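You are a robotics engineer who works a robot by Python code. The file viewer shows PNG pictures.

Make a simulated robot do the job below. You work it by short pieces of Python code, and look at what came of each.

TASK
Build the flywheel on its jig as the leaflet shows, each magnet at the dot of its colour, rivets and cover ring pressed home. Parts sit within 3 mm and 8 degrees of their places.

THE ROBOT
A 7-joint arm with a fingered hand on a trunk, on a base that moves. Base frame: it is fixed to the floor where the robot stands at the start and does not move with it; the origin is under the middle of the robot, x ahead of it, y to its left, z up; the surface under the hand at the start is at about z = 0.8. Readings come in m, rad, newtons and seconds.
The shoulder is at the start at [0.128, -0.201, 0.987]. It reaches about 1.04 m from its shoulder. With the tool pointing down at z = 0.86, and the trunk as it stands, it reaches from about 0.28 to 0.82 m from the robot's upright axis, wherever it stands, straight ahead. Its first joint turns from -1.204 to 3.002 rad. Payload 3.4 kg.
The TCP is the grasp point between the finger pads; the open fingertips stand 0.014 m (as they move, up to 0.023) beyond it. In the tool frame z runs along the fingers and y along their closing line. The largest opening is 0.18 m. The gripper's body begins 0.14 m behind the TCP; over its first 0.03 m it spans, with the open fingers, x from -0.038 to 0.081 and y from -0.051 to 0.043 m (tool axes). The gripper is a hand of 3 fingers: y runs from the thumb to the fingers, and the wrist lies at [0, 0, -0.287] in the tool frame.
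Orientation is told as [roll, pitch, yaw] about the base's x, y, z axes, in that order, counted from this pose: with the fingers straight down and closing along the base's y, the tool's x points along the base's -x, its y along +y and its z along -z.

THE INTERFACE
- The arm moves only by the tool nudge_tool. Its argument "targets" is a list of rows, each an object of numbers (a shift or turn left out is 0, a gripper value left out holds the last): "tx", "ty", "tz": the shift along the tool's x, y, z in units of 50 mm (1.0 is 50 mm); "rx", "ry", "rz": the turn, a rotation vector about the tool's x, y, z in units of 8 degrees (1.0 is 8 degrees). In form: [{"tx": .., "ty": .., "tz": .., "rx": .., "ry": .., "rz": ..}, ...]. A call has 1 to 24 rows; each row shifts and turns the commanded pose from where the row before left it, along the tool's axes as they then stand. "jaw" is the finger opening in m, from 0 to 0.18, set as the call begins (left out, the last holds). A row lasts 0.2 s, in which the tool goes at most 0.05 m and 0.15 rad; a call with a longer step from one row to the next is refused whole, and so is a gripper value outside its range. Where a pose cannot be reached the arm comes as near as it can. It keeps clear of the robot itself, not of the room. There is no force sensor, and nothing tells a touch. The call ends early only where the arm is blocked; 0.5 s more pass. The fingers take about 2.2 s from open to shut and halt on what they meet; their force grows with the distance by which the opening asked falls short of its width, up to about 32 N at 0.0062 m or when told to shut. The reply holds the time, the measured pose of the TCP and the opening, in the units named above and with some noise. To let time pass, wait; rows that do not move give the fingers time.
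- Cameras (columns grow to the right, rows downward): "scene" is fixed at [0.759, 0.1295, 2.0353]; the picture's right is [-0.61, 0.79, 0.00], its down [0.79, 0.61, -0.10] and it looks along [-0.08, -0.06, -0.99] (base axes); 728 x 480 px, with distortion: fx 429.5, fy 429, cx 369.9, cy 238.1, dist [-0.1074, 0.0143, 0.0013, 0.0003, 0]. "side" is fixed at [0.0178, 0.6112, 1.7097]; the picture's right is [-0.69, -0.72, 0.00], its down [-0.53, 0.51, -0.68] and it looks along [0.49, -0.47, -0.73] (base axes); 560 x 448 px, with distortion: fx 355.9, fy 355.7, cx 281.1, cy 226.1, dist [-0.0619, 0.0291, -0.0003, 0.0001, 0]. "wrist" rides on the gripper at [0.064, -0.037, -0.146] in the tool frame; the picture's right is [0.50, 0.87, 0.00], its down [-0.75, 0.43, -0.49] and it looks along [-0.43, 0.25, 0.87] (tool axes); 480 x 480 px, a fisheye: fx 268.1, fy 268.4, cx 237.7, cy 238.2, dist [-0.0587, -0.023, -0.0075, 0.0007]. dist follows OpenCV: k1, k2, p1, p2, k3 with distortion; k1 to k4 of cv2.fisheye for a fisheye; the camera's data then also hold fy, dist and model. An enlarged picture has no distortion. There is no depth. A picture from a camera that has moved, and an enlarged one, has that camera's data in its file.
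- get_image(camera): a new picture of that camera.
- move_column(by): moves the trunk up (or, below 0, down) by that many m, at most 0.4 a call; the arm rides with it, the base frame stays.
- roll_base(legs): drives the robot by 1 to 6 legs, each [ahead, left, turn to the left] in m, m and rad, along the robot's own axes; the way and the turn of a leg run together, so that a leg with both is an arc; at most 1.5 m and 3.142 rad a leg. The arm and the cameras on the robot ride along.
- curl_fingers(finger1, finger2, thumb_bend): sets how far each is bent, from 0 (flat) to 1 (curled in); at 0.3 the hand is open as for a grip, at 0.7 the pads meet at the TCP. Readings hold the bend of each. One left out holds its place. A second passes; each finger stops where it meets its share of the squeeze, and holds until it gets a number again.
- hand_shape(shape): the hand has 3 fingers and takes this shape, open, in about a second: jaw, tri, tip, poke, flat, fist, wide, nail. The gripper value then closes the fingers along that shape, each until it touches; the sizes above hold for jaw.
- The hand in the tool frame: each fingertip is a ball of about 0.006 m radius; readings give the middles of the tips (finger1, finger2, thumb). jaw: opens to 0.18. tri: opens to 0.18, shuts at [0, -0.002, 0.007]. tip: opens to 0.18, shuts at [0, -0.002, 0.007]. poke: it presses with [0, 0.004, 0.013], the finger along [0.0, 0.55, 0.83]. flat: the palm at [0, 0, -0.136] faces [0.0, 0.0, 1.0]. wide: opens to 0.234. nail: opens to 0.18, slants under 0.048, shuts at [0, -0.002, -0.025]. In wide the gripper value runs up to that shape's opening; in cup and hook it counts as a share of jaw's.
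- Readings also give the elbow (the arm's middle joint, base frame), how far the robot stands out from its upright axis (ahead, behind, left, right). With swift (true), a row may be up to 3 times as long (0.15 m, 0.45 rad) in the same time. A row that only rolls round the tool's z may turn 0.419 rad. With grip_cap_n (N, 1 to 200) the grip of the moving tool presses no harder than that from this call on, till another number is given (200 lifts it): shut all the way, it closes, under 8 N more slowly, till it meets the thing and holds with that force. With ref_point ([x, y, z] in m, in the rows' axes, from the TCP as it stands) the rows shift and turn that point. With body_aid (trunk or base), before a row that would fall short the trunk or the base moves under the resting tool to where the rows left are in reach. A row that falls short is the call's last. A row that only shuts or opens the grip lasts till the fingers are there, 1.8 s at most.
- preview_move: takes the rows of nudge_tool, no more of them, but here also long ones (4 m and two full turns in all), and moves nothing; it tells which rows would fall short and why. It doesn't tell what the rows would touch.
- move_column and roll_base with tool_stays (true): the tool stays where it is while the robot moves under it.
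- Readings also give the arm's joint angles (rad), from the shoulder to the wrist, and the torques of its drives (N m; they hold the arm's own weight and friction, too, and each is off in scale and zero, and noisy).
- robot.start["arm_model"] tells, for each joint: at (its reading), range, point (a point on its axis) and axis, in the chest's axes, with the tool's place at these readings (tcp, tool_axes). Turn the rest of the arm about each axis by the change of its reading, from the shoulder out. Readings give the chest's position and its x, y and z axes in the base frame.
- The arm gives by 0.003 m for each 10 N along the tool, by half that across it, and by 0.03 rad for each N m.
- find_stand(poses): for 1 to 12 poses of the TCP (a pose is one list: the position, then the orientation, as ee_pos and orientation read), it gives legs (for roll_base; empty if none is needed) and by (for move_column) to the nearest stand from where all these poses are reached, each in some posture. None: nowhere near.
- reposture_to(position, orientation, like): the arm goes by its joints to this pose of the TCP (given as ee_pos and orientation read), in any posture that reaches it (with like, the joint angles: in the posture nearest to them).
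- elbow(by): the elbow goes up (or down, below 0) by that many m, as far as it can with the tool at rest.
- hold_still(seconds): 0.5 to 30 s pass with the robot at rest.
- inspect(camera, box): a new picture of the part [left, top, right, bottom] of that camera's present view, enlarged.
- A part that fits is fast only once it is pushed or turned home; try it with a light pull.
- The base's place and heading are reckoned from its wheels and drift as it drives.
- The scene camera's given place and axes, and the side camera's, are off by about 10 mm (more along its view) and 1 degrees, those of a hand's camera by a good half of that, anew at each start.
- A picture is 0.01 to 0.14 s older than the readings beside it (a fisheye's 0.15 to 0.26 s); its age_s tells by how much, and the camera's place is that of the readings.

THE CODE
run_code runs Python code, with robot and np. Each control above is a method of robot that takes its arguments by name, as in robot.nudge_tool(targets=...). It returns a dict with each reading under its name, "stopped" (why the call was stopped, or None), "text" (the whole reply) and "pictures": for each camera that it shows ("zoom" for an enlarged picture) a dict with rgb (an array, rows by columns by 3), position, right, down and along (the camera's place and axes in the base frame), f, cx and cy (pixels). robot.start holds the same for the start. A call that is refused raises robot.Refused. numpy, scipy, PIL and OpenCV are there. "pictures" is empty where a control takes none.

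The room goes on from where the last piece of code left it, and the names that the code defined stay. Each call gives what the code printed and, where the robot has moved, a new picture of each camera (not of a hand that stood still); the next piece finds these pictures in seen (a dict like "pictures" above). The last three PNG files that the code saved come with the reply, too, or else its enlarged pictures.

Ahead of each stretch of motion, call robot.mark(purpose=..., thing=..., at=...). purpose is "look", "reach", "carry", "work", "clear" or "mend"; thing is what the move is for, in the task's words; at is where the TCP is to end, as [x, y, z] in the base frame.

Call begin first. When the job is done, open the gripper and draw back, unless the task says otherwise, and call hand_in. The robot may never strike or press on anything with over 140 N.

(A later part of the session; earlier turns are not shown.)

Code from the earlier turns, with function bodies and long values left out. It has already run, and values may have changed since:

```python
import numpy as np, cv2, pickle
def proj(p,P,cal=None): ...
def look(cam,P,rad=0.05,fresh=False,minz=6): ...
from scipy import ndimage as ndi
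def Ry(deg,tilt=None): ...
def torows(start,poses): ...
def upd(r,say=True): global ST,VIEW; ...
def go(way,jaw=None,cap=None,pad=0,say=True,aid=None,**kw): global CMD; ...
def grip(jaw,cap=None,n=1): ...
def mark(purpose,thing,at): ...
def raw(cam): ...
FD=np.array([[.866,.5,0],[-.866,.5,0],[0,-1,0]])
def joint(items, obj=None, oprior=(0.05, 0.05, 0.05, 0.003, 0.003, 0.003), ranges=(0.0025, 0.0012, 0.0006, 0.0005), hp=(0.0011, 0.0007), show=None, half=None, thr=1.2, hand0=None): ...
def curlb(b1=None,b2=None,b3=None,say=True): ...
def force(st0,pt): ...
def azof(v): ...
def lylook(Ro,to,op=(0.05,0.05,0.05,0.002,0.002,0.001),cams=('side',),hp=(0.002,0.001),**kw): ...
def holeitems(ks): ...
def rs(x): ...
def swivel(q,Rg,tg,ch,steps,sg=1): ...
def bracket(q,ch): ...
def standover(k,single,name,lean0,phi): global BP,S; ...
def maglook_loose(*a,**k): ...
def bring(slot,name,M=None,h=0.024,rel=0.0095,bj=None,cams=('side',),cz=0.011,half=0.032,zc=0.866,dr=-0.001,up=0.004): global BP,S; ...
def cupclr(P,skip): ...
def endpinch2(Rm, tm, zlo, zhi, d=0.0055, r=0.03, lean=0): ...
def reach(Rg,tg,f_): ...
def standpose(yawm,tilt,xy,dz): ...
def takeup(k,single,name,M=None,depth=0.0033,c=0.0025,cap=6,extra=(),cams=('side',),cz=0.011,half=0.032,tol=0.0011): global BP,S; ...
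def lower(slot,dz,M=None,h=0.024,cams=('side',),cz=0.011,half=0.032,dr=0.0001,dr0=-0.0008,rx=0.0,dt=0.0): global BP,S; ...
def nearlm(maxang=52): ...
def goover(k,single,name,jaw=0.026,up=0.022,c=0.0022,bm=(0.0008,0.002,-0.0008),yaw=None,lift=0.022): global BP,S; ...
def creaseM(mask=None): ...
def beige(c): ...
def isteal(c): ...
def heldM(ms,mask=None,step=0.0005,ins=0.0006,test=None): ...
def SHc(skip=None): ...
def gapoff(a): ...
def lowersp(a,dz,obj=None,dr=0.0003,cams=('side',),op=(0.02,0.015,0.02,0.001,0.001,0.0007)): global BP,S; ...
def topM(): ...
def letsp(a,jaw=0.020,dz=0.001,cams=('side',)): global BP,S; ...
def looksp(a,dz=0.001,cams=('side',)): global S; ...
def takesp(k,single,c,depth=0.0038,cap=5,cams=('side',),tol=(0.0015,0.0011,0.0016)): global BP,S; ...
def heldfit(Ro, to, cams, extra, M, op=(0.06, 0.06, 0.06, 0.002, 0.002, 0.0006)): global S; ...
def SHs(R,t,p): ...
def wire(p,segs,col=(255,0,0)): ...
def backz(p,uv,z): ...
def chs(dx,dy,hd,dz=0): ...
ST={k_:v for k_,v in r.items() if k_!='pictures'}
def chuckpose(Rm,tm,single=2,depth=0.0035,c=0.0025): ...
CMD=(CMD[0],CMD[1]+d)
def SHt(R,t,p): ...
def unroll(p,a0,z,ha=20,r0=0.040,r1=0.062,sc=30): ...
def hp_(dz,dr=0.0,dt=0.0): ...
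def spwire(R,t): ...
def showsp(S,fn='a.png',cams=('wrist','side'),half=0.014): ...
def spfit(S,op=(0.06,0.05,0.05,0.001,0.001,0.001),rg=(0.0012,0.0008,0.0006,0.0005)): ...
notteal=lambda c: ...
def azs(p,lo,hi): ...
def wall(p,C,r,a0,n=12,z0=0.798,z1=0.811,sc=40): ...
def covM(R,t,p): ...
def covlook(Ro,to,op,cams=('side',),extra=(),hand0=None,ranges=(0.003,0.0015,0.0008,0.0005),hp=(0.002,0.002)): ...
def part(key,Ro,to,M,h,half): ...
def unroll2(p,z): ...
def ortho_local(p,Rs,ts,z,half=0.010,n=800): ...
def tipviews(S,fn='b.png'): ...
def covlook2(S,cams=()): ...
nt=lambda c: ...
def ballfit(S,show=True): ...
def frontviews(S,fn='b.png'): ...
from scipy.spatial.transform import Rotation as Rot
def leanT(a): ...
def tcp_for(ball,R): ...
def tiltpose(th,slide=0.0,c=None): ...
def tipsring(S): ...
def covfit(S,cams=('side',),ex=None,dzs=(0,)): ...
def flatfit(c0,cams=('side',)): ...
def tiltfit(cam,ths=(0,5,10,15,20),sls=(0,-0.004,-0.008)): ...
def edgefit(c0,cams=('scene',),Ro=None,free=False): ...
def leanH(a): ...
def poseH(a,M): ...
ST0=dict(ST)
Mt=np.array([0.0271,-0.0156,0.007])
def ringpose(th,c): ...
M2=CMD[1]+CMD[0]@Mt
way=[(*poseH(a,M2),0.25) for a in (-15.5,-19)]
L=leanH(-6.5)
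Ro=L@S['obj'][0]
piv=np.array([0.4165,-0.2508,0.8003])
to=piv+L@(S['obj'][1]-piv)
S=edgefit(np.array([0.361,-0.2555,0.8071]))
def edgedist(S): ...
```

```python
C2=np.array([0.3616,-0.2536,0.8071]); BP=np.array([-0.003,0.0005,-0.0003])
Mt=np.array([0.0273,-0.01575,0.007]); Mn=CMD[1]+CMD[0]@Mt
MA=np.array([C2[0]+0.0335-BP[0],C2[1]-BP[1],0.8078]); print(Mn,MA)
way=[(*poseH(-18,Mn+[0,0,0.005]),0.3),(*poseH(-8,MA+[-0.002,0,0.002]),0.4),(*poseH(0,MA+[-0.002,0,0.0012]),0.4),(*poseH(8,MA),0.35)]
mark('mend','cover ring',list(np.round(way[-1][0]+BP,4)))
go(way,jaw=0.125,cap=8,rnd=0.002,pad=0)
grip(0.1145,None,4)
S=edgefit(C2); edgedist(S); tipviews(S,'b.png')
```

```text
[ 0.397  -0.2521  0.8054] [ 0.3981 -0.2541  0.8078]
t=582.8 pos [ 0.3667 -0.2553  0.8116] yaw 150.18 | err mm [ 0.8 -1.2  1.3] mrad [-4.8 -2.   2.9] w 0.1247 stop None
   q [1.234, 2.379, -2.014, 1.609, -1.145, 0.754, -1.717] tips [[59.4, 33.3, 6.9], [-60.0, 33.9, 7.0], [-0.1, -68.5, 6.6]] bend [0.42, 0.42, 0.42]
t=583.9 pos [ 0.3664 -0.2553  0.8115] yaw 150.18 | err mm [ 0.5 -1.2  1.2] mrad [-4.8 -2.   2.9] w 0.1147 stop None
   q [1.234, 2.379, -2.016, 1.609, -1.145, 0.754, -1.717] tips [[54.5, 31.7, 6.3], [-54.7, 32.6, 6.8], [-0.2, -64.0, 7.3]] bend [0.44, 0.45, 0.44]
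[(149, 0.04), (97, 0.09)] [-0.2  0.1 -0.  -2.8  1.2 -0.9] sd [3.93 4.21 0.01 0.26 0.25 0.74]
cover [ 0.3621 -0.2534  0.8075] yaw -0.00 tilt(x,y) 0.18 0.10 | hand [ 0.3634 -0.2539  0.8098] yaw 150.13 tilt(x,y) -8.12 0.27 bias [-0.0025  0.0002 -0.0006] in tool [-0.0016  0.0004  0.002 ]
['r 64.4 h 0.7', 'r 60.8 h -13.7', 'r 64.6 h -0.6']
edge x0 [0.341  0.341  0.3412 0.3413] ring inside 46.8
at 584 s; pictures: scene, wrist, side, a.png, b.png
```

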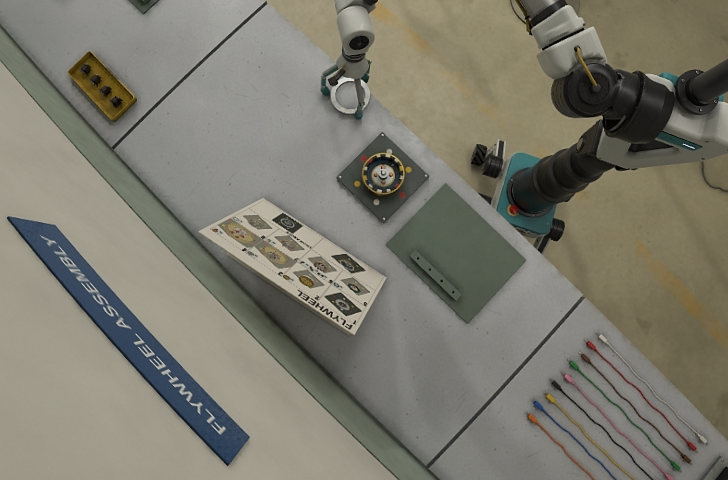

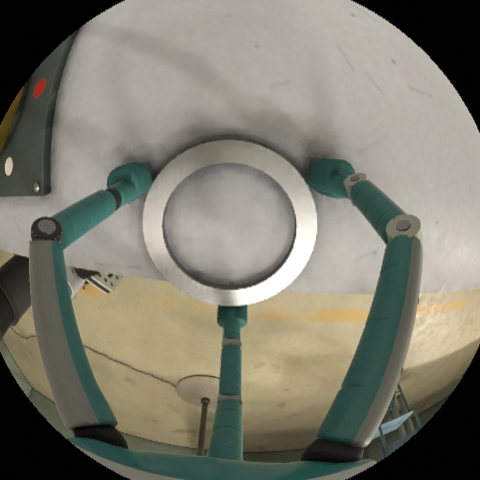

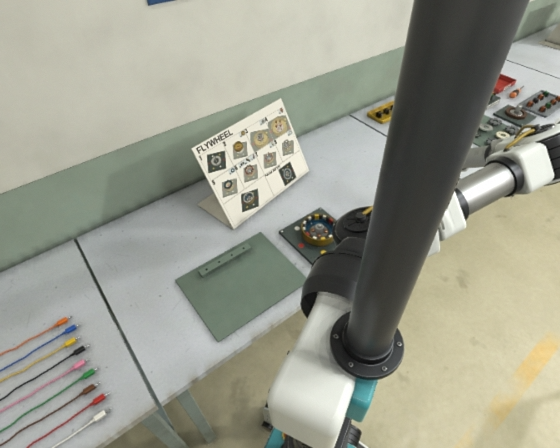

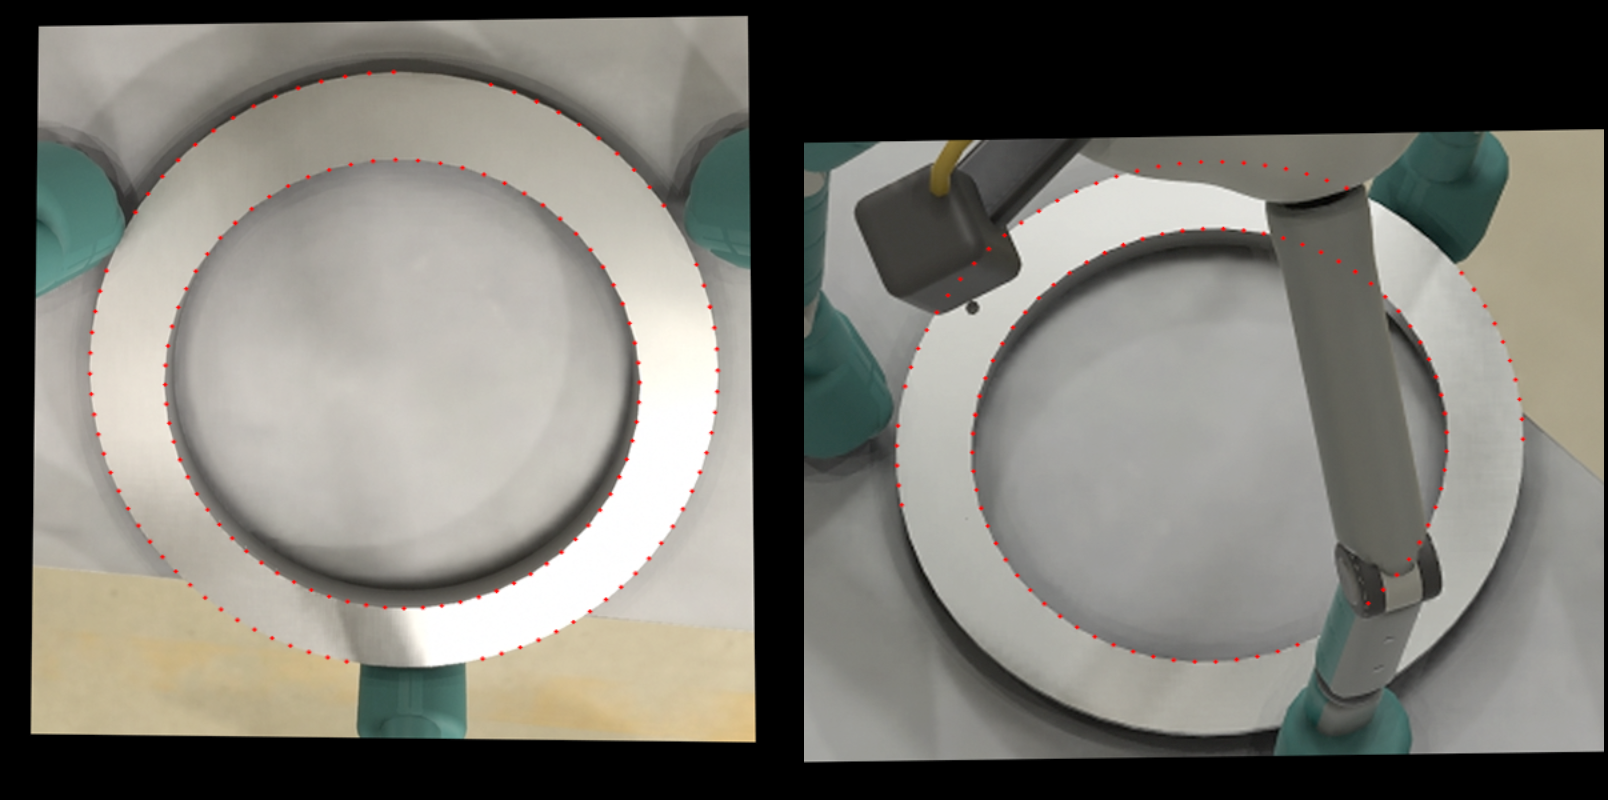

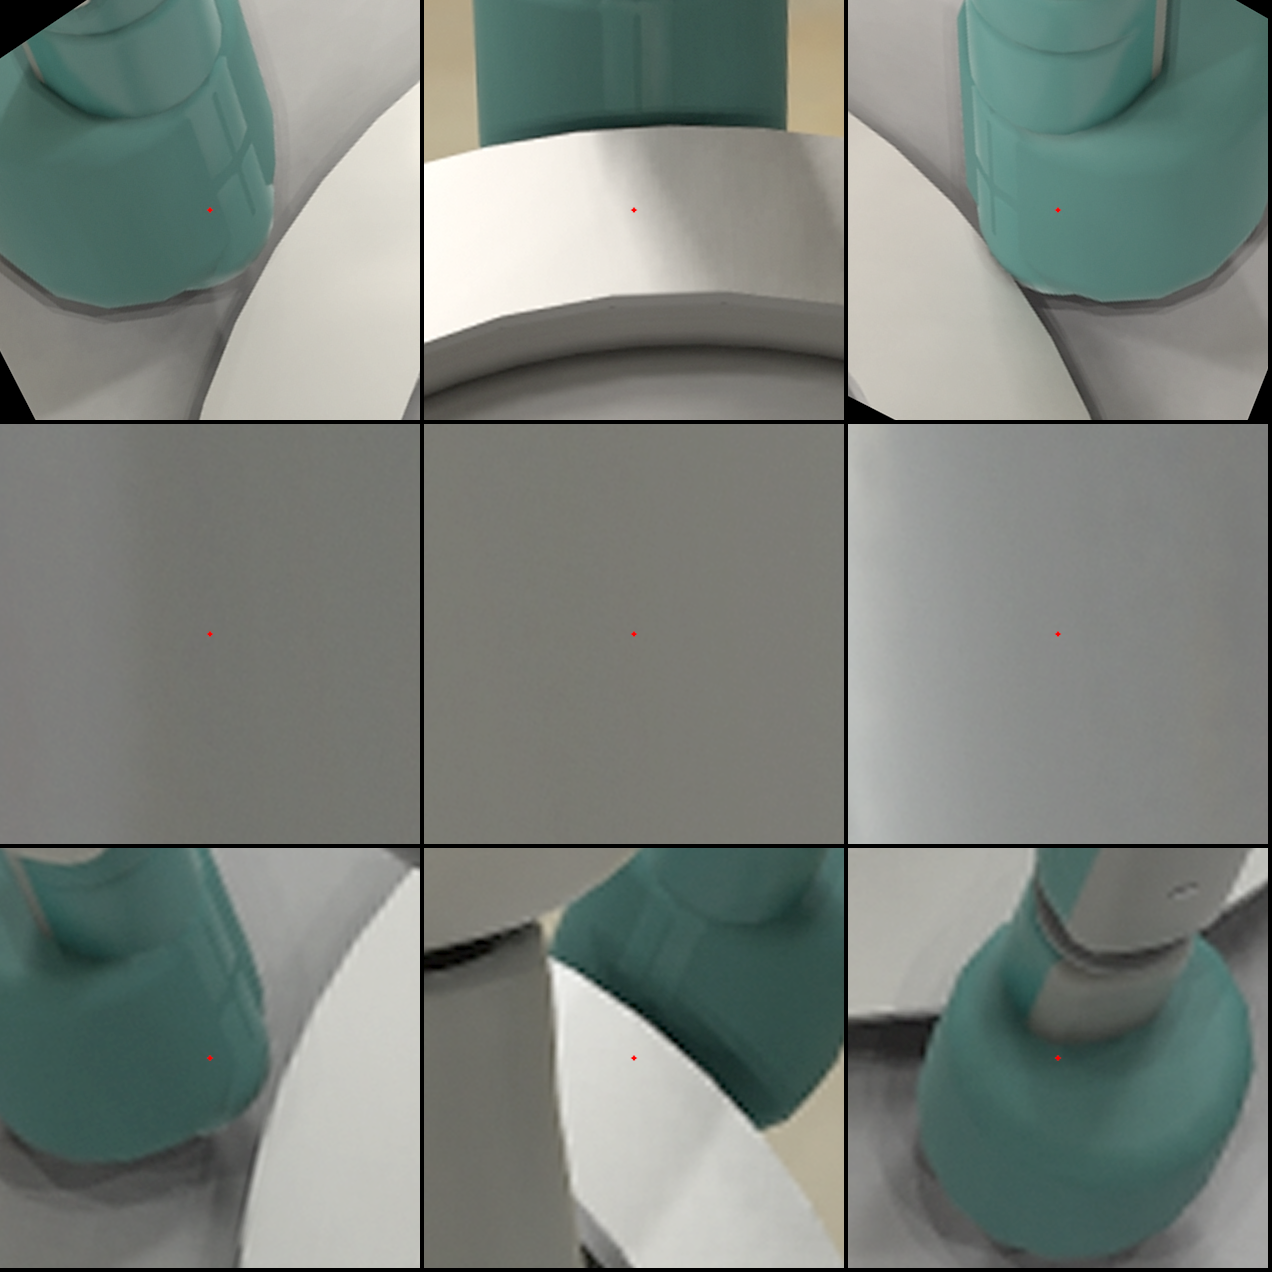

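```python
M1=CMD[1]+CMD[0]@Mt
way=[(*poseH(8,M1+[0.004,0.0004,0]),0.1)]+[(*poseH(8-21.5*f,M1+[0.004+0.010*f,0.0004,-0.0002*f]),0.3) for f in (0.25,0.5,0.75,1.0)]
mark('mend','cover ring',list(np.round(way[-1][0]+BP,4)))
go(way,rnd=0.001,pad=3)
Ro,to=ringpose(19,np.array([0.368,-0.2534,0.8071]))
S=edgefit(to,Ro=Ro,free=True,cams=())
tipviews(S,'b.png')
```

```text
t=587.2 pos [ 0.3826 -0.253   0.8234] yaw 150.06 | err mm [-0.5  0.7  1.6] mrad [-1.8 -1.9  1.3] w 0.115 stop None
   q [0.953, 2.107, -1.787, 1.449, -1.176, 1.073, -1.504] tips [[56.2, 31.8, 7.0], [-54.7, 32.6, 6.8], [-0.2, -64.0, 7.3]] bend [0.44, 0.44, 0.44]
[(105, 0.24)] [-0.1 -0.   0.1 -3.7  2.2 -1.3] sd [7.89 7.68 2.   0.9  0.89 1.42]
cover [ 0.3741 -0.2527  0.8223] yaw 1.44 tilt(x,y) 21.88 -7.93 | hand [ 0.3791 -0.2522  0.8214] yaw 150.02 tilt(x,y) 13.28 0.14 bias [-0.004   0.0015 -0.0004] in tool [-0.0041  0.003   0.0003]
['r 66.8 h 7.3', 'r 56.8 h -15.7', 'r 66.9 h -8.8']
at 587 s; pictures: scene, wrist, side, a.png, b.png
```

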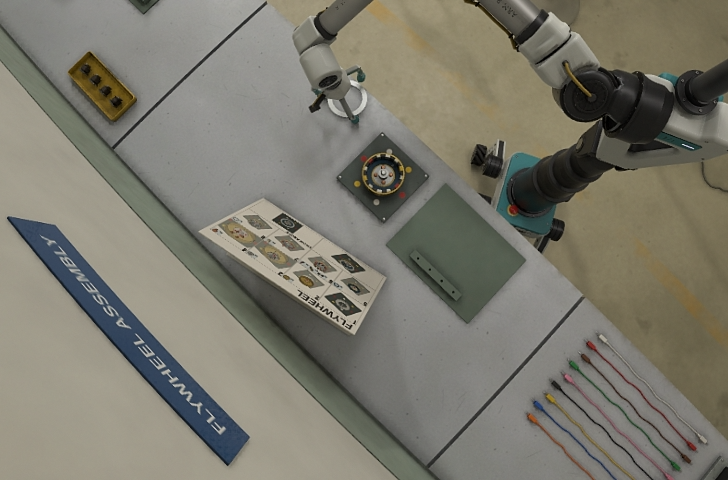

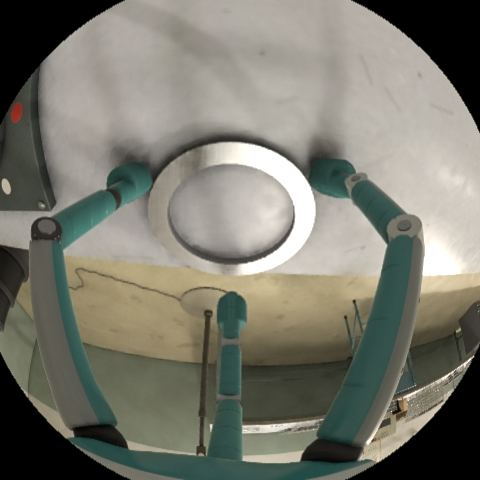

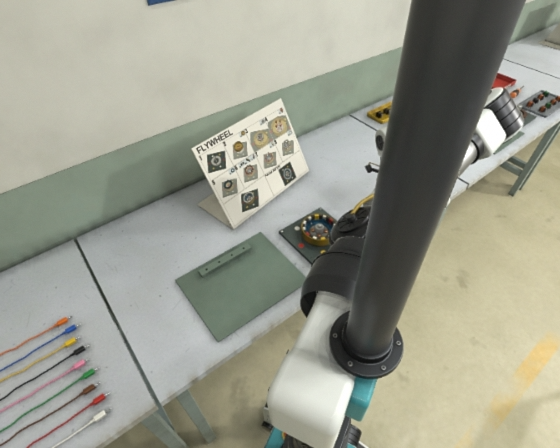

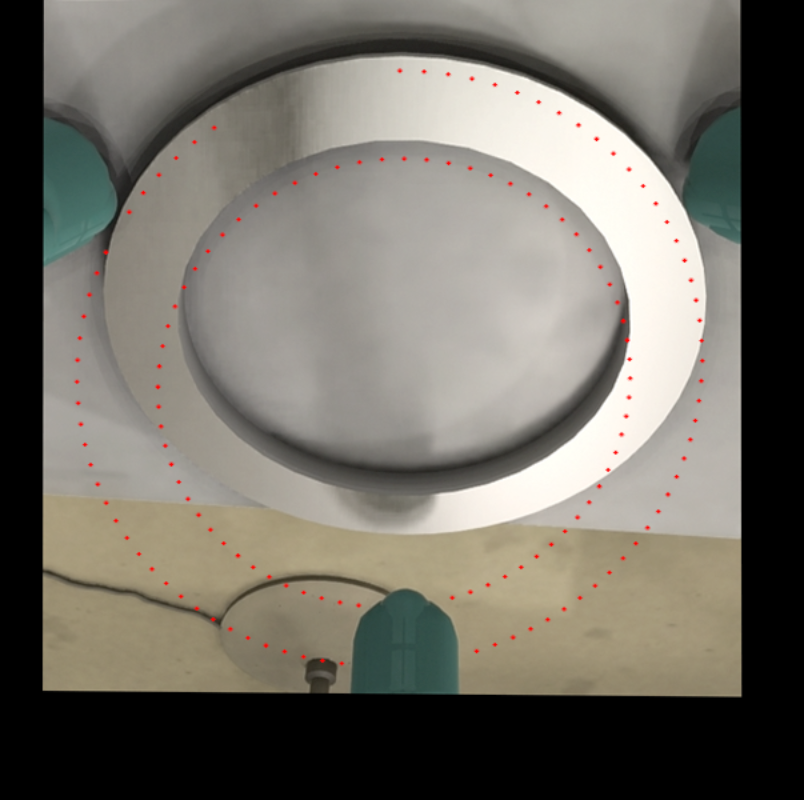

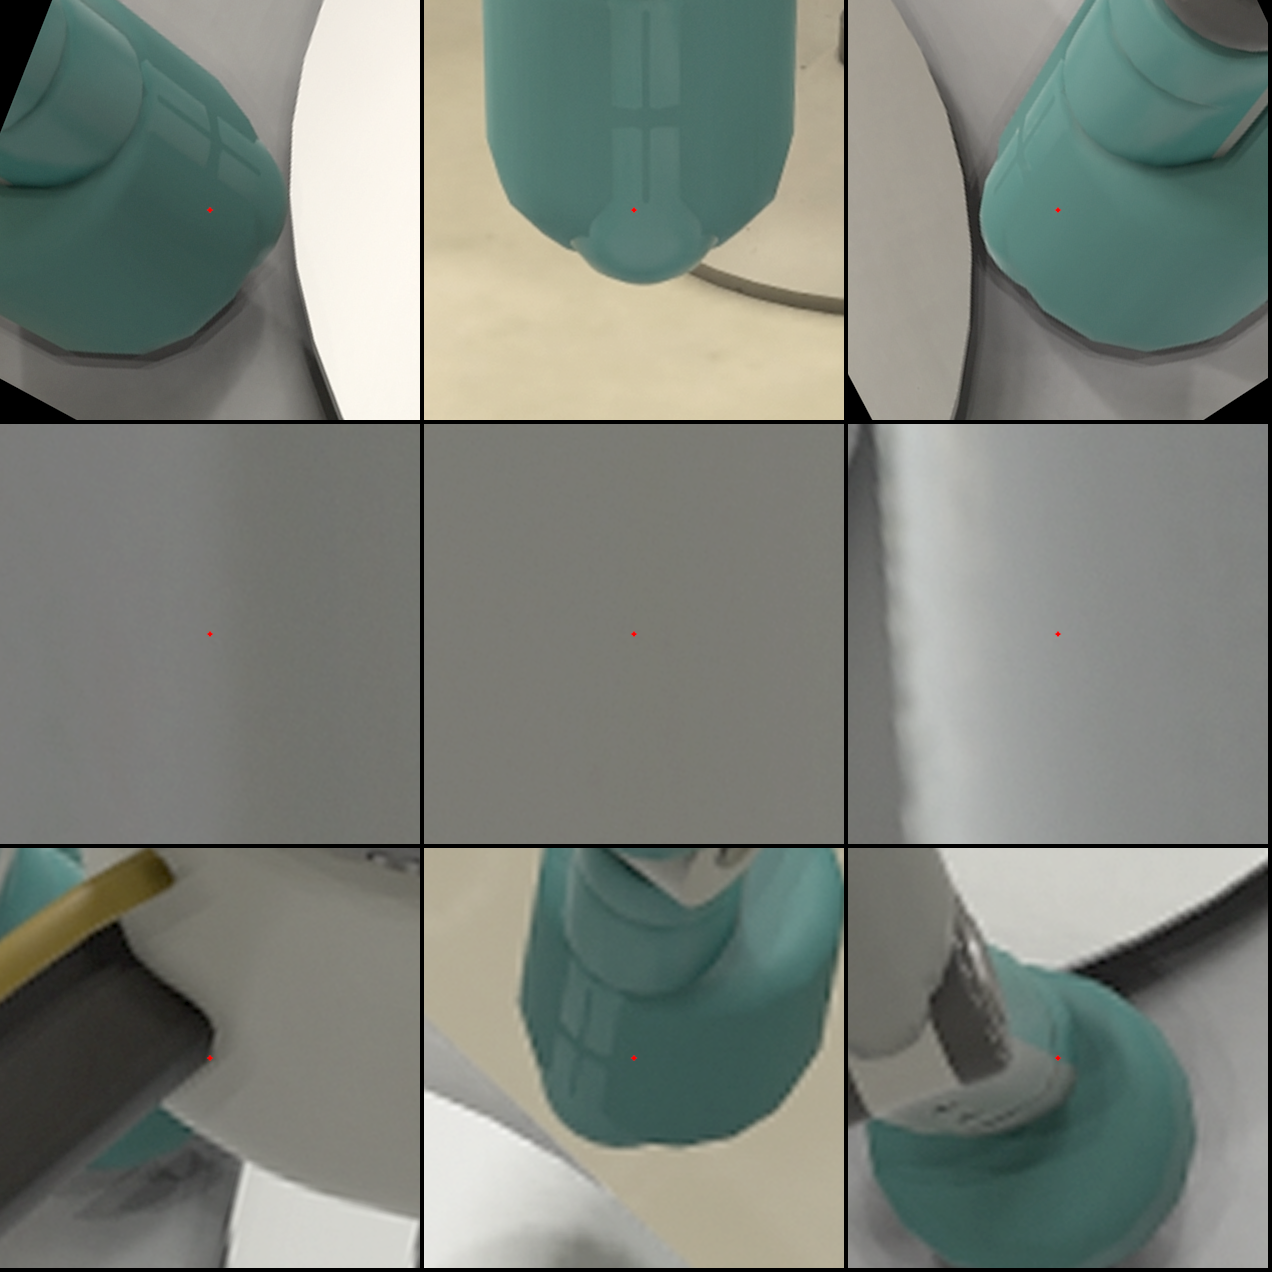

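```python
S=edgefit(np.array([0.375,-0.2527,0.8071])); edgedist(S)
C3=S['obj'][1].copy()
print(ST["joints allow a turn about the tool's z of"])
def RH(yaw,lean,f=0):
    # hand at this yaw, leaned so that tip f goes down by 'lean' degrees
    R=Ry(yaw); e=R@FD[f]; return Rot.from_rotvec(np.cross([0,0,1.],e)*np.radians(lean)).as_matrix()@R
p=np.array([0.365,-0.253,0.816])
seq=[(RH(y,0),p) for y in (150,110,70,24)]+[(RH(24,9),p),(RH(24,-7),p)]+[(RH(y,-7),p) for y in (-16,-56,-96)]
print(robot.preview_move(targets=torows(CMD,seq))['text'])
print(robot.preview_move(targets=torows(CMD,seq[:6]+[(RH(y,-7),p) for y in (64,104,144)]))['text'])
```

```text
[(131, 0.04), (96, 0.11)] [-0.3  0.6 -0.  -2.7  1.6 -1.1] sd [3.05 2.94 0.01 0.26 0.25 0.75]
cover [ 0.376  -0.2536  0.8073] yaw -0.00 tilt(x,y) 0.17 -0.06 | hand [ 0.3801 -0.2529  0.8216] yaw 150.02 tilt(x,y) 13.31 0.15 bias [-0.003   0.0008 -0.0001] in tool [-0.0002  0.0009  0.0149]
['r 64.8 h 0.2', 'r 59.5 h 22.4', 'r 65.4 h -0.2']
edge x0 [0.3411 0.3411 0.3415 0.3415] ring inside 60.5
[5.934, -1.396]
every row is in reach
fingertips at the last pose, as now bent (base frame): [[0.403, -0.201, 0.818], [0.392, -0.311, 0.806], [0.302, -0.246, 0.806]]
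every row is in reach
fingertips at the last pose, as now bent (base frame): [[0.392, -0.313, 0.818], [0.302, -0.248, 0.806], [0.403, -0.203, 0.806]]
at 587 s; pictures: scene, wrist, side, a.png
```

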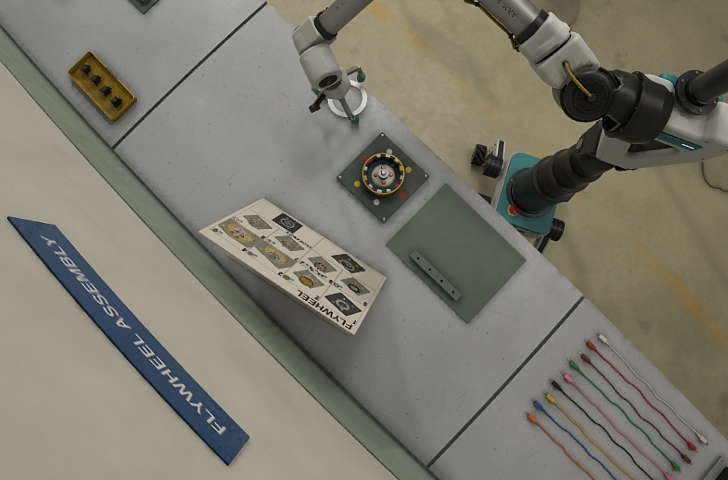

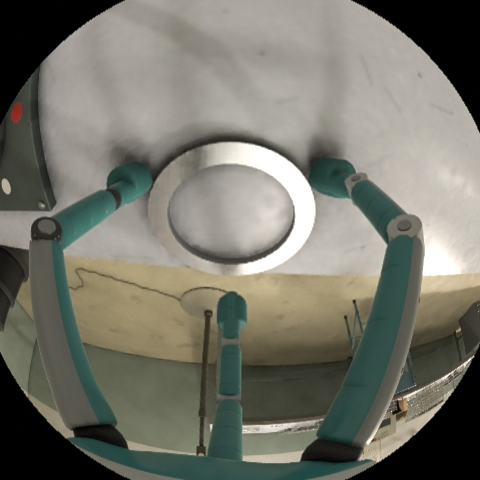

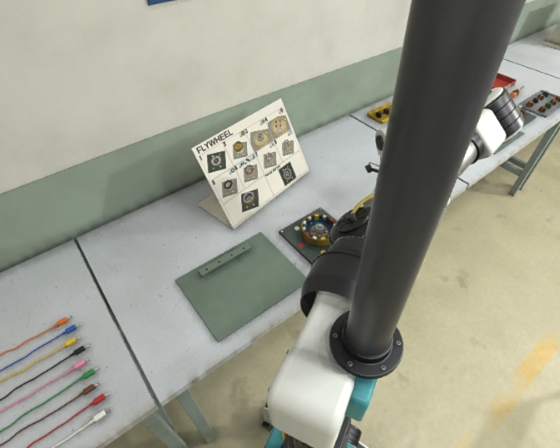

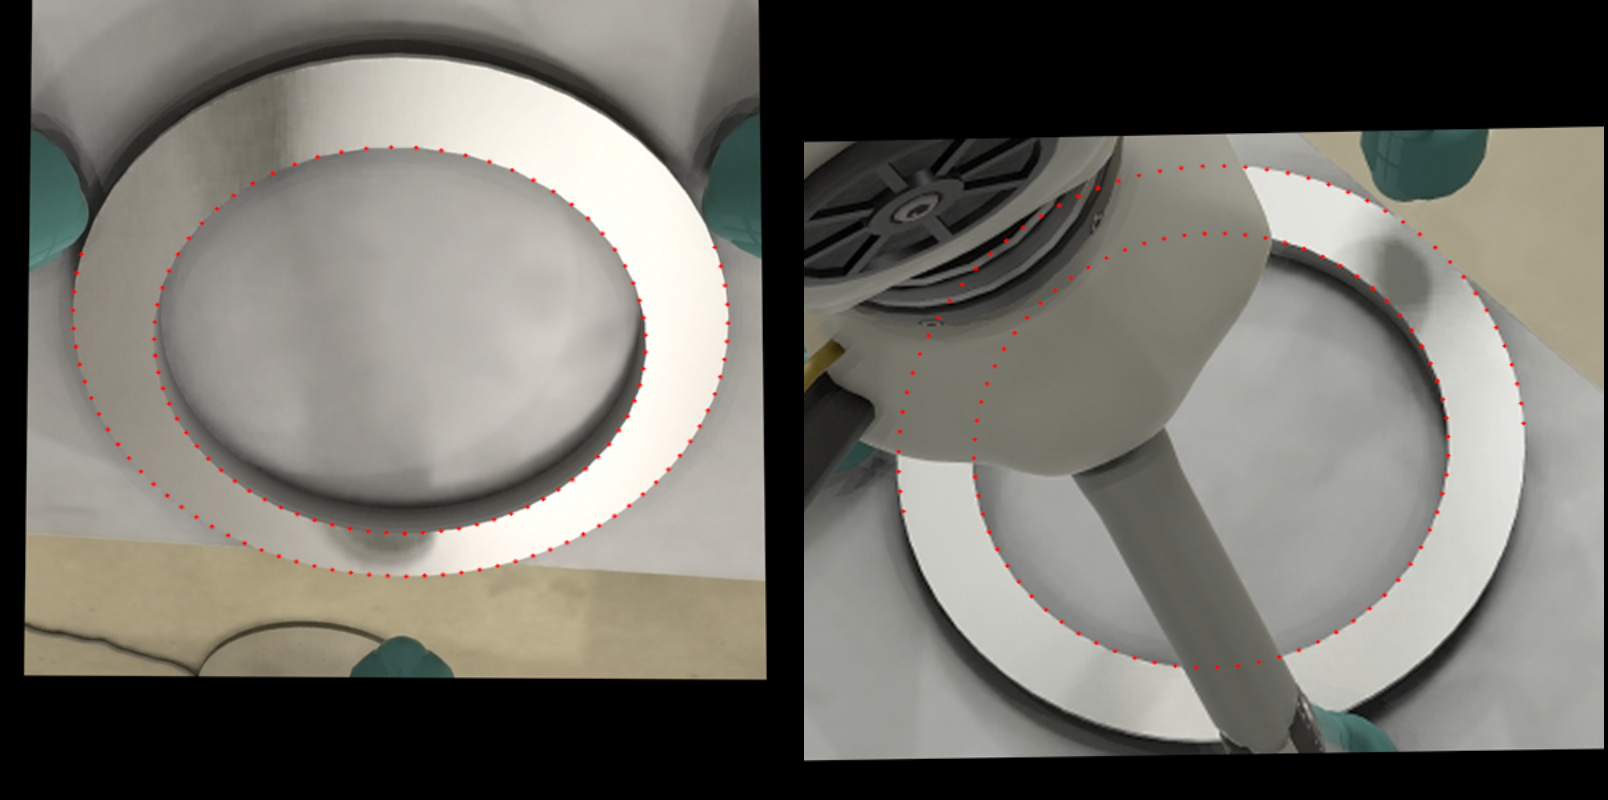

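```python
M1=CMD[1]+CMD[0]@Mt
mark('mend','cover ring',[0.359,-0.252,0.826])
go([(*poseH(-11,M1+[-0.0205,0.0015,0]),0.15)],pad=0)
C4=np.array([0.3586,-0.2520,0.8071]); xy=C4[:2]-BP[:2]
way=[(CMD[1]+[0.003,0,0.012],CMD[0],0.4)]+[([xy[0],xy[1],0.829],Ry(y),1.0) for y in (120,80,40,0)]
go(way,jaw=0.125,rnd=0.004,pad=3)
S=edgefit(C4); edgedist(S)
```

```text
t=588.7 pos [ 0.3612 -0.254   0.8215] yaw 150.03 | err mm [-0.8 -1.8  1. ] mrad [-8.9  0.6  1.4] w 0.1159 stop None
   q [0.974, 2.175, -1.84, 1.515, -1.176, 0.998, -1.527] tips [[54.9, 31.8, 7.7], [-54.7, 32.6, 6.8], [-0.2, -64.0, 7.3]] bend [0.44, 0.44, 0.44]
t=593.6 pos [ 0.3604 -0.2528  0.8301] yaw -0.17 | err mm [-1.2 -0.3  1.1] mrad [ 1. -0. -3.] w 0.126 stop None
   q [0.599, 2.243, -1.906, 1.67, -0.562, 0.548, 0.635] tips [[58.5, 34.5, 7.2], [-59.8, 34.3, 7.2], [0.7, -68.5, 6.7]] bend [0.42, 0.42, 0.42]
[(141, 0.06), (104, 0.1), (30, 0.04), (30, 0.03), (24, 0.07)] [ 0.3 -0.3 -3.3 -1.5  1.2 -1.2] sd [3.45 3.49 0.01 0.09 0.09 0.16]
cover [ 0.3573 -0.2527  0.8071] yaw -0.00 tilt(x,y) 0.14 0.13 | hand [ 0.3596 -0.2526  0.8285] yaw -0.36 tilt(x,y) 0.02 -0.08 bias [-0.002  -0.0001 -0.0005] in tool [ 0.0023 -0.0002  0.0214]
['r 66.1 h 14.2', 'r 71.0 h 14.4', 'r 68.4 h 14.4']
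edge x0 [0.3377 0.3376 0.3373 0.3372] ring inside 45.6
at 594 s; pictures: scene, wrist, side, a.png
```

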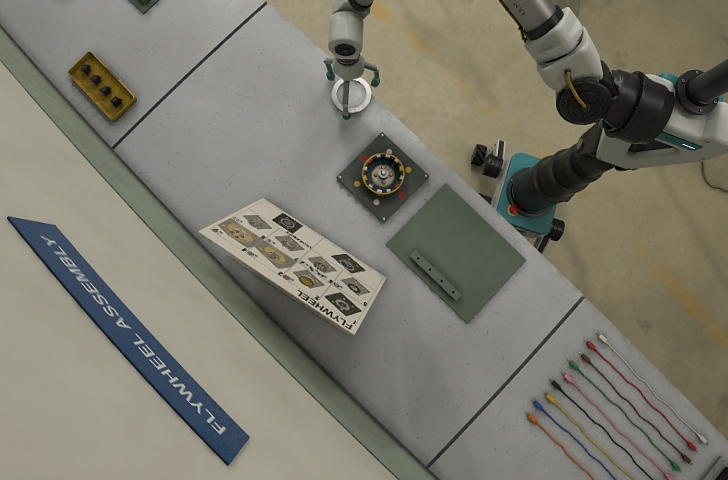

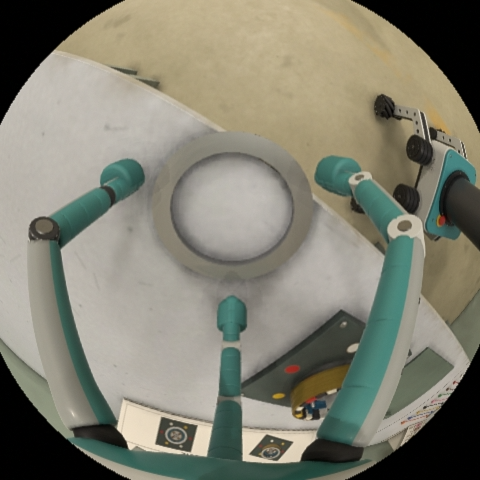

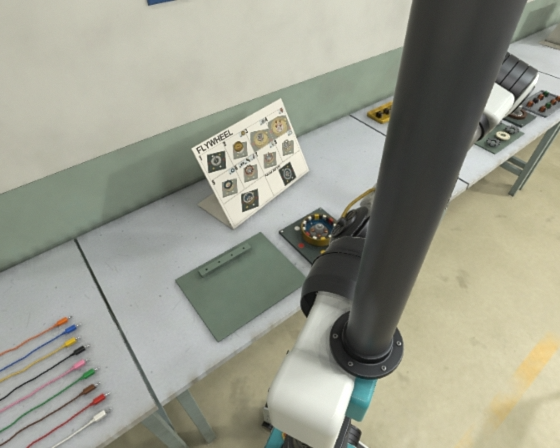

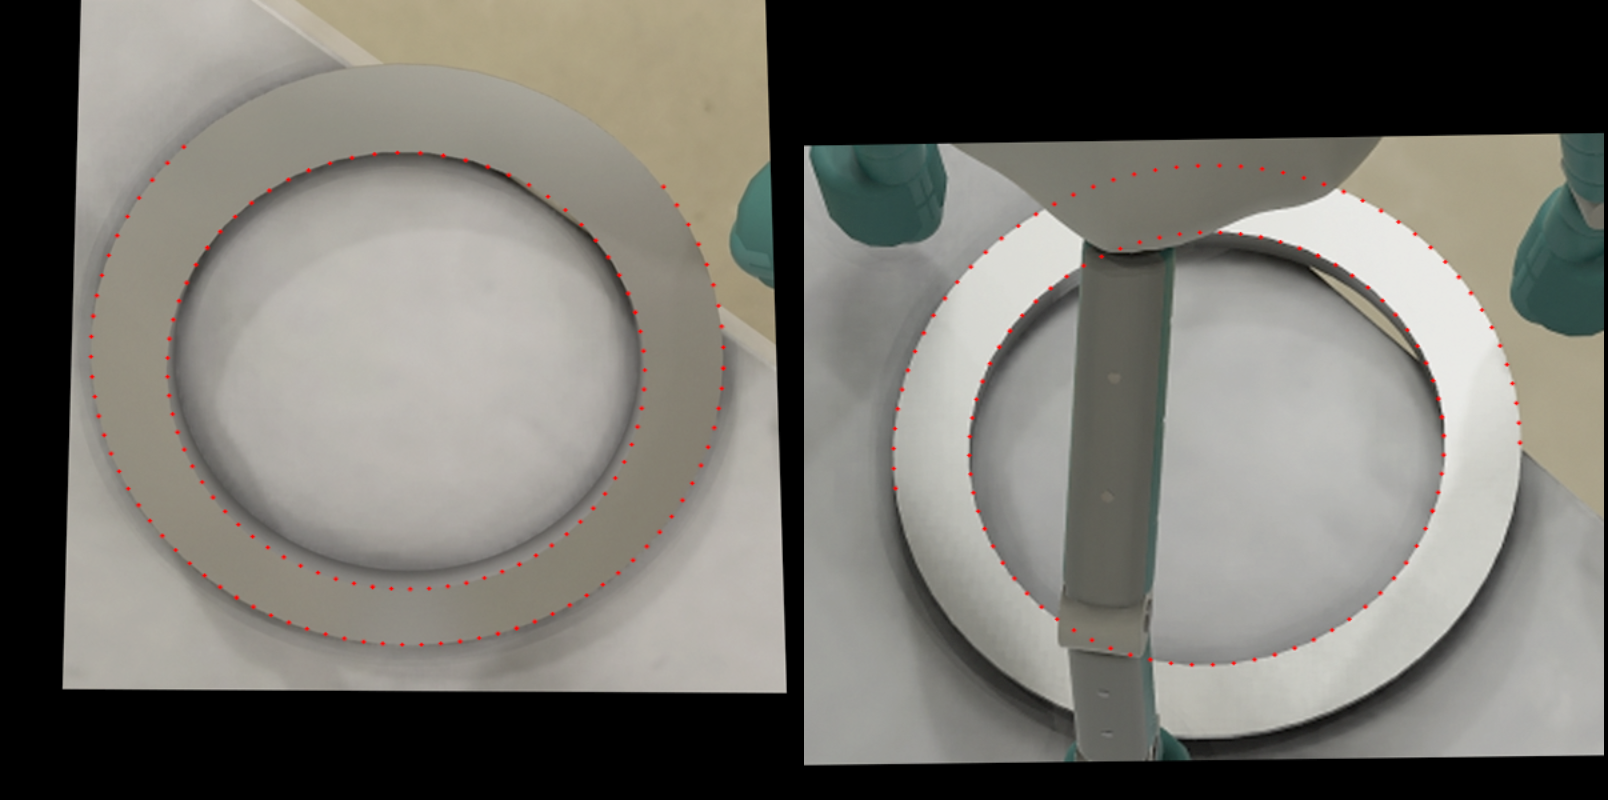

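```python
C4=S['obj'][1].copy(); BP=np.array([-0.0022,0.0,-0.0005])
M1t=np.append(-FD[0][:2]*0.0308,0.007)
def pose1(yaw,lean,back,z,c=None):
    # M (between finger2 and thumb) 'back' behind the ring's middle, at commanded height z
    c=C4 if c is None else c; R=RH(yaw,lean); e=Ry(yaw)@FD[0]
    M=c-e*back-BP; M[2]=z; return M-R@M1t,R
way=[(*pose1(0,3,0.031,0.816),0.3),(*pose1(0,9,0.0315,0.808),0.2)]
mark('mend','cover ring',list(np.round(way[-1][0]+BP,4)))
go(way,rnd=0.003,pad=0)
go([(*pose1(0,9,0.0348,0.808),0.05)],jaw=0.1115,cap=8,pad=3)
S=edgefit(C4+[0,0,0.001],free=True); tipviews(S,'b.png')
```

```text
t=595.7 pos [ 0.3593 -0.2546  0.8113] yaw -0.07 | err mm [-0.2 -1.9  1.2] mrad [ 0.   2.9 -1.4] w 0.126 stop None
   q [0.738, 2.285, -2.04, 1.763, -0.59, 0.325, 0.585] tips [[58.5, 34.5, 7.2], [-59.8, 34.3, 7.2], [0.7, -68.5, 6.7]] bend [0.42, 0.42, 0.42]
t=596.9 pos [ 0.3623 -0.2554  0.8105] yaw -0.08 | err mm [-0.  -1.   0.4] mrad [ 0.   0.9 -1.4] w 0.1119 stop None
   q [0.735, 2.278, -2.033, 1.756, -0.586, 0.33, 0.585] tips [[53.7, 31.0, 6.7], [-53.8, 31.1, 7.1], [-0.3, -63.1, 7.3]] bend [0.45, 0.45, 0.45]
[(130, 0.05), (98, 0.08), (30, 0.04), (30, 0.03)] [ 0.8  0.1 -3.3 -1.2  1.7 -0.7] sd [3.25 3.18 2.   0.11 0.1  0.17]
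cover [ 0.3575 -0.2535  0.8071] yaw -0.00 tilt(x,y) -0.01 0.11 | hand [ 0.361  -0.2547  0.8096] yaw -0.27 tilt(x,y) -7.67 4.48 bias [-0.0013 -0.0003 -0.0005] in tool [0.0039 0.0014 0.0018]
['r 56.5 h -13.7', 'r 65.1 h 0.3', 'r 64.8 h 0.0']
at 597 s; pictures: scene, wrist, side, a.png, b.png
```

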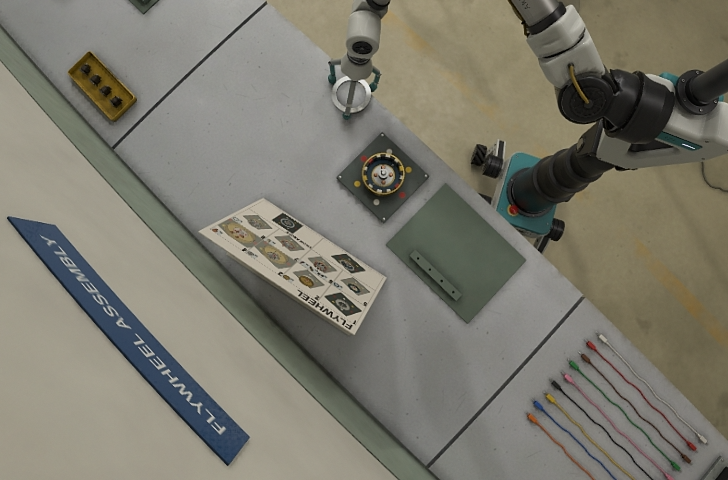

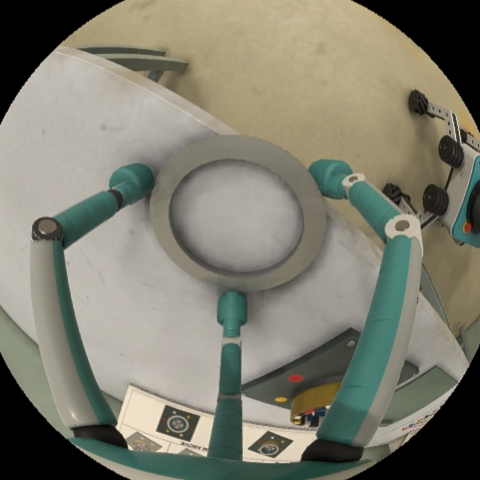

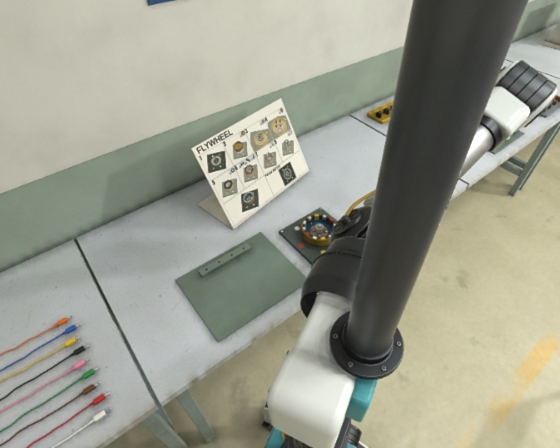

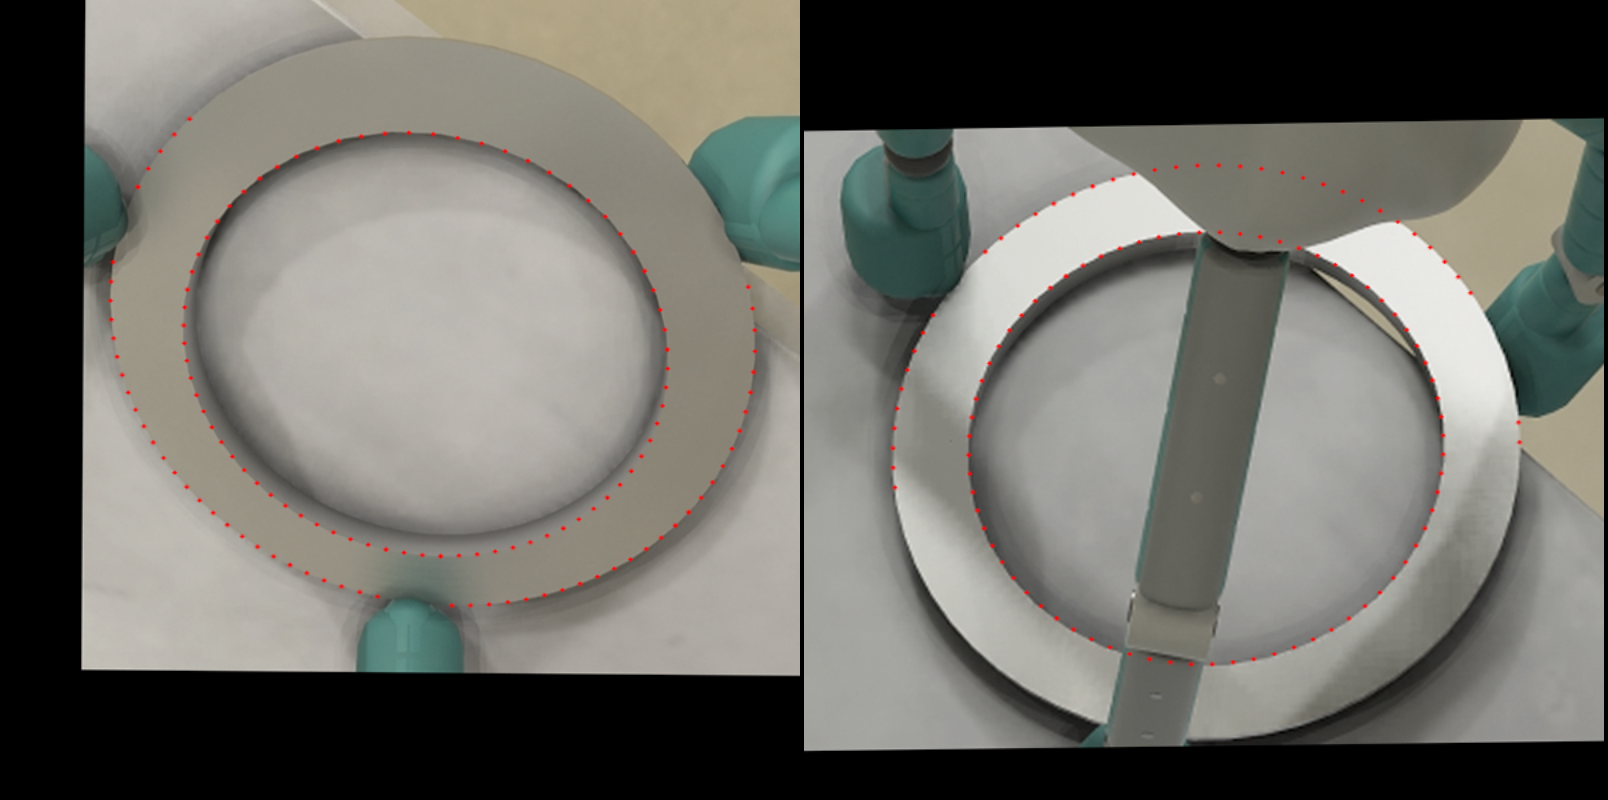

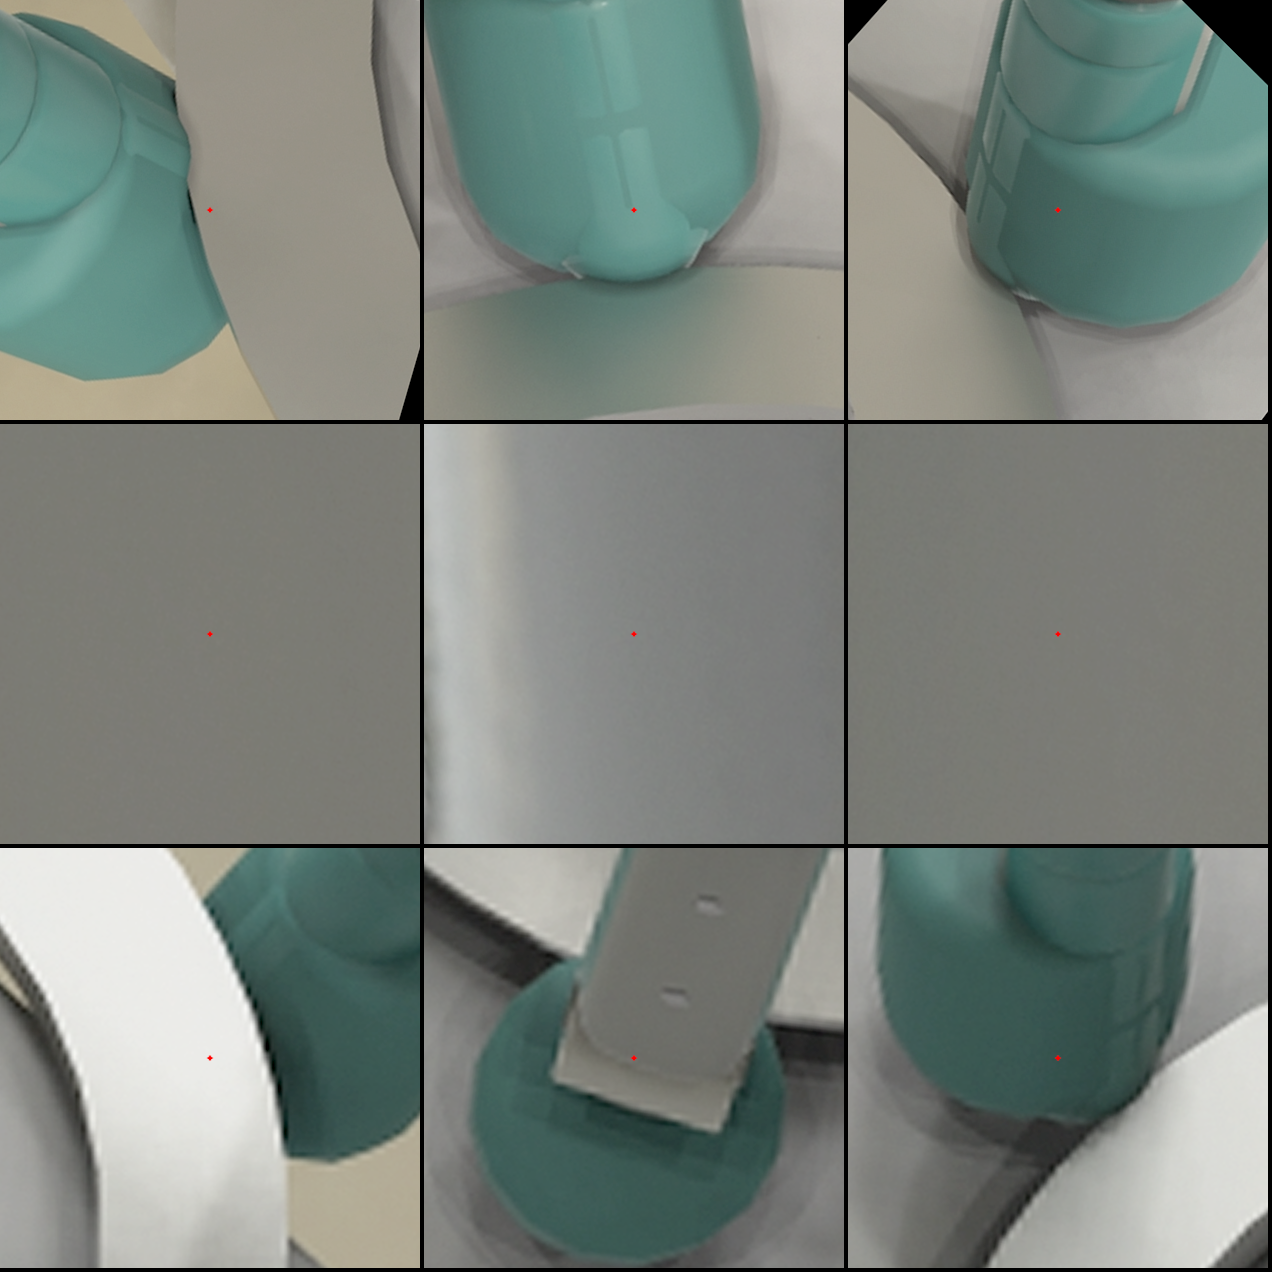

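```python
grip(0.1075,8,3)
way=[(*pose1(0,9-16.5*f,0.0348+0.002*f,0.808-0.0012*min(1,3*f)),0.3) for f in (0.25,0.5,0.75,1.0)]
mark('mend','cover ring',list(np.round(way[-1][0]+BP,4)))
go(way,rnd=0.001,pad=3)
def freefit(cands,cams=()):
    raw('wrist'); ex=nearlm(62); best=[]; p=look('wrist',cands[0][1],0.085)
    for Ro,to in cands:
        S1=joint([(p,covM,'obj',0.0002)]+ex,(Ro,to),oprior=(0.08,0.08,0.002,0.003,0.003,0.004),hp=(0.002,0.0015),hand0=CMD[1]+BP,ranges=(0.004,0.003,0.002,0.001,0.0005)); best.append((S1['fit'][0][0]*np.exp(-S1['fit'][0][1]/0.08),S1))
    S1=max(best,key=lambda x:x[0])[1]
    return covlook(*S1['obj'],(0.03,0.03,0.002,0.001,0.001,0.002),cams=cams,extra=ex,hand0=S1['hand'][1],ranges=(0.001,0.0005))
def cradle(hs):
    # ring pose (world) whose top stands hs[i] m above the three ball centres
    R,t=CMD[0],CMD[1]+BP; tp=np.array(ST['fingertips'])
    P=np.array([tp[i]+[0,0,-hs[i]]+FD[i]*0.42*max(hs[i]-0.003,0) for i in range(3)])@R.T+t
    n=np.cross(P[1]-P[0],P[2]-P[0]); n=n/np.linalg.norm(n)*np.sign(n[2]); Ro=Rot.align_vectors([n],[[0,0,1.]])[0].as_matrix()
    a,b=P[0]-P[2],P[1]-P[2]; c=P[2]+np.cross(a@a*b-b@b*a,np.cross(a,b))/(2*np.linalg.norm(np.cross(a,b))**2)
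    return Ro,c
S=freefit([cradle(h) for h in ((0.014,0.007,0.002),(0.014,0.002,0.007),(0.018,0.008,0.001),(0.009,0.005,0.002),(0.022,0.008,0.002))]+[(np.eye(3),C4+[0.002,-0.002,0])])
tipviews(S,'b.png')
```

```text
t=598.4 pos [ 0.3624 -0.2553  0.8107] yaw -0.08 | err mm [ 0.1 -0.9  0.6] mrad [ 2.  -3.1 -1.1] w 0.1099 stop None
   q [0.738, 2.279, -2.035, 1.756, -0.586, 0.33, 0.585] tips [[51.9, 29.6, 6.8], [-52.8, 30.1, 7.2], [0.4, -61.1, 8.0]] bend [0.46, 0.46, 0.45]
t=600.8 pos [ 0.366  -0.2568  0.8195] yaw 0.14 | err mm [ 0.3 -0.5  1.7] mrad [-0.7 -4.3  2.4] w 0.0928 stop None
   q [0.524, 2.143, -1.847, 1.539, -0.534, 0.703, 0.649] tips [[45.9, 26.7, 7.1], [-45.0, 26.0, 6.7], [0.5, -53.0, 6.4]] bend [0.49, 0.5, 0.49]
[(74, 0.16), (30, 0.04), (30, 0.02)] [-0.3  2.  -2.2 -3.4 -0.7 -0.3] sd [8.29 8.05 2.   0.36 0.5  0.58]
cover [ 0.3591 -0.2551  0.8067] yaw 0.02 tilt(x,y) -4.59 1.23 | hand [ 0.3635 -0.2578  0.8184] yaw -0.03 tilt(x,y) 6.30 -3.64 bias [-0.0023 -0.0015  0.0006] in tool [0.0031 0.0019 0.0122]
['r 47.4 h 15.2', 'r 54.0 h -1.7', 'r 55.3 h 0.6']
at 601 s; pictures: scene, wrist, side, a.png, b.png
```

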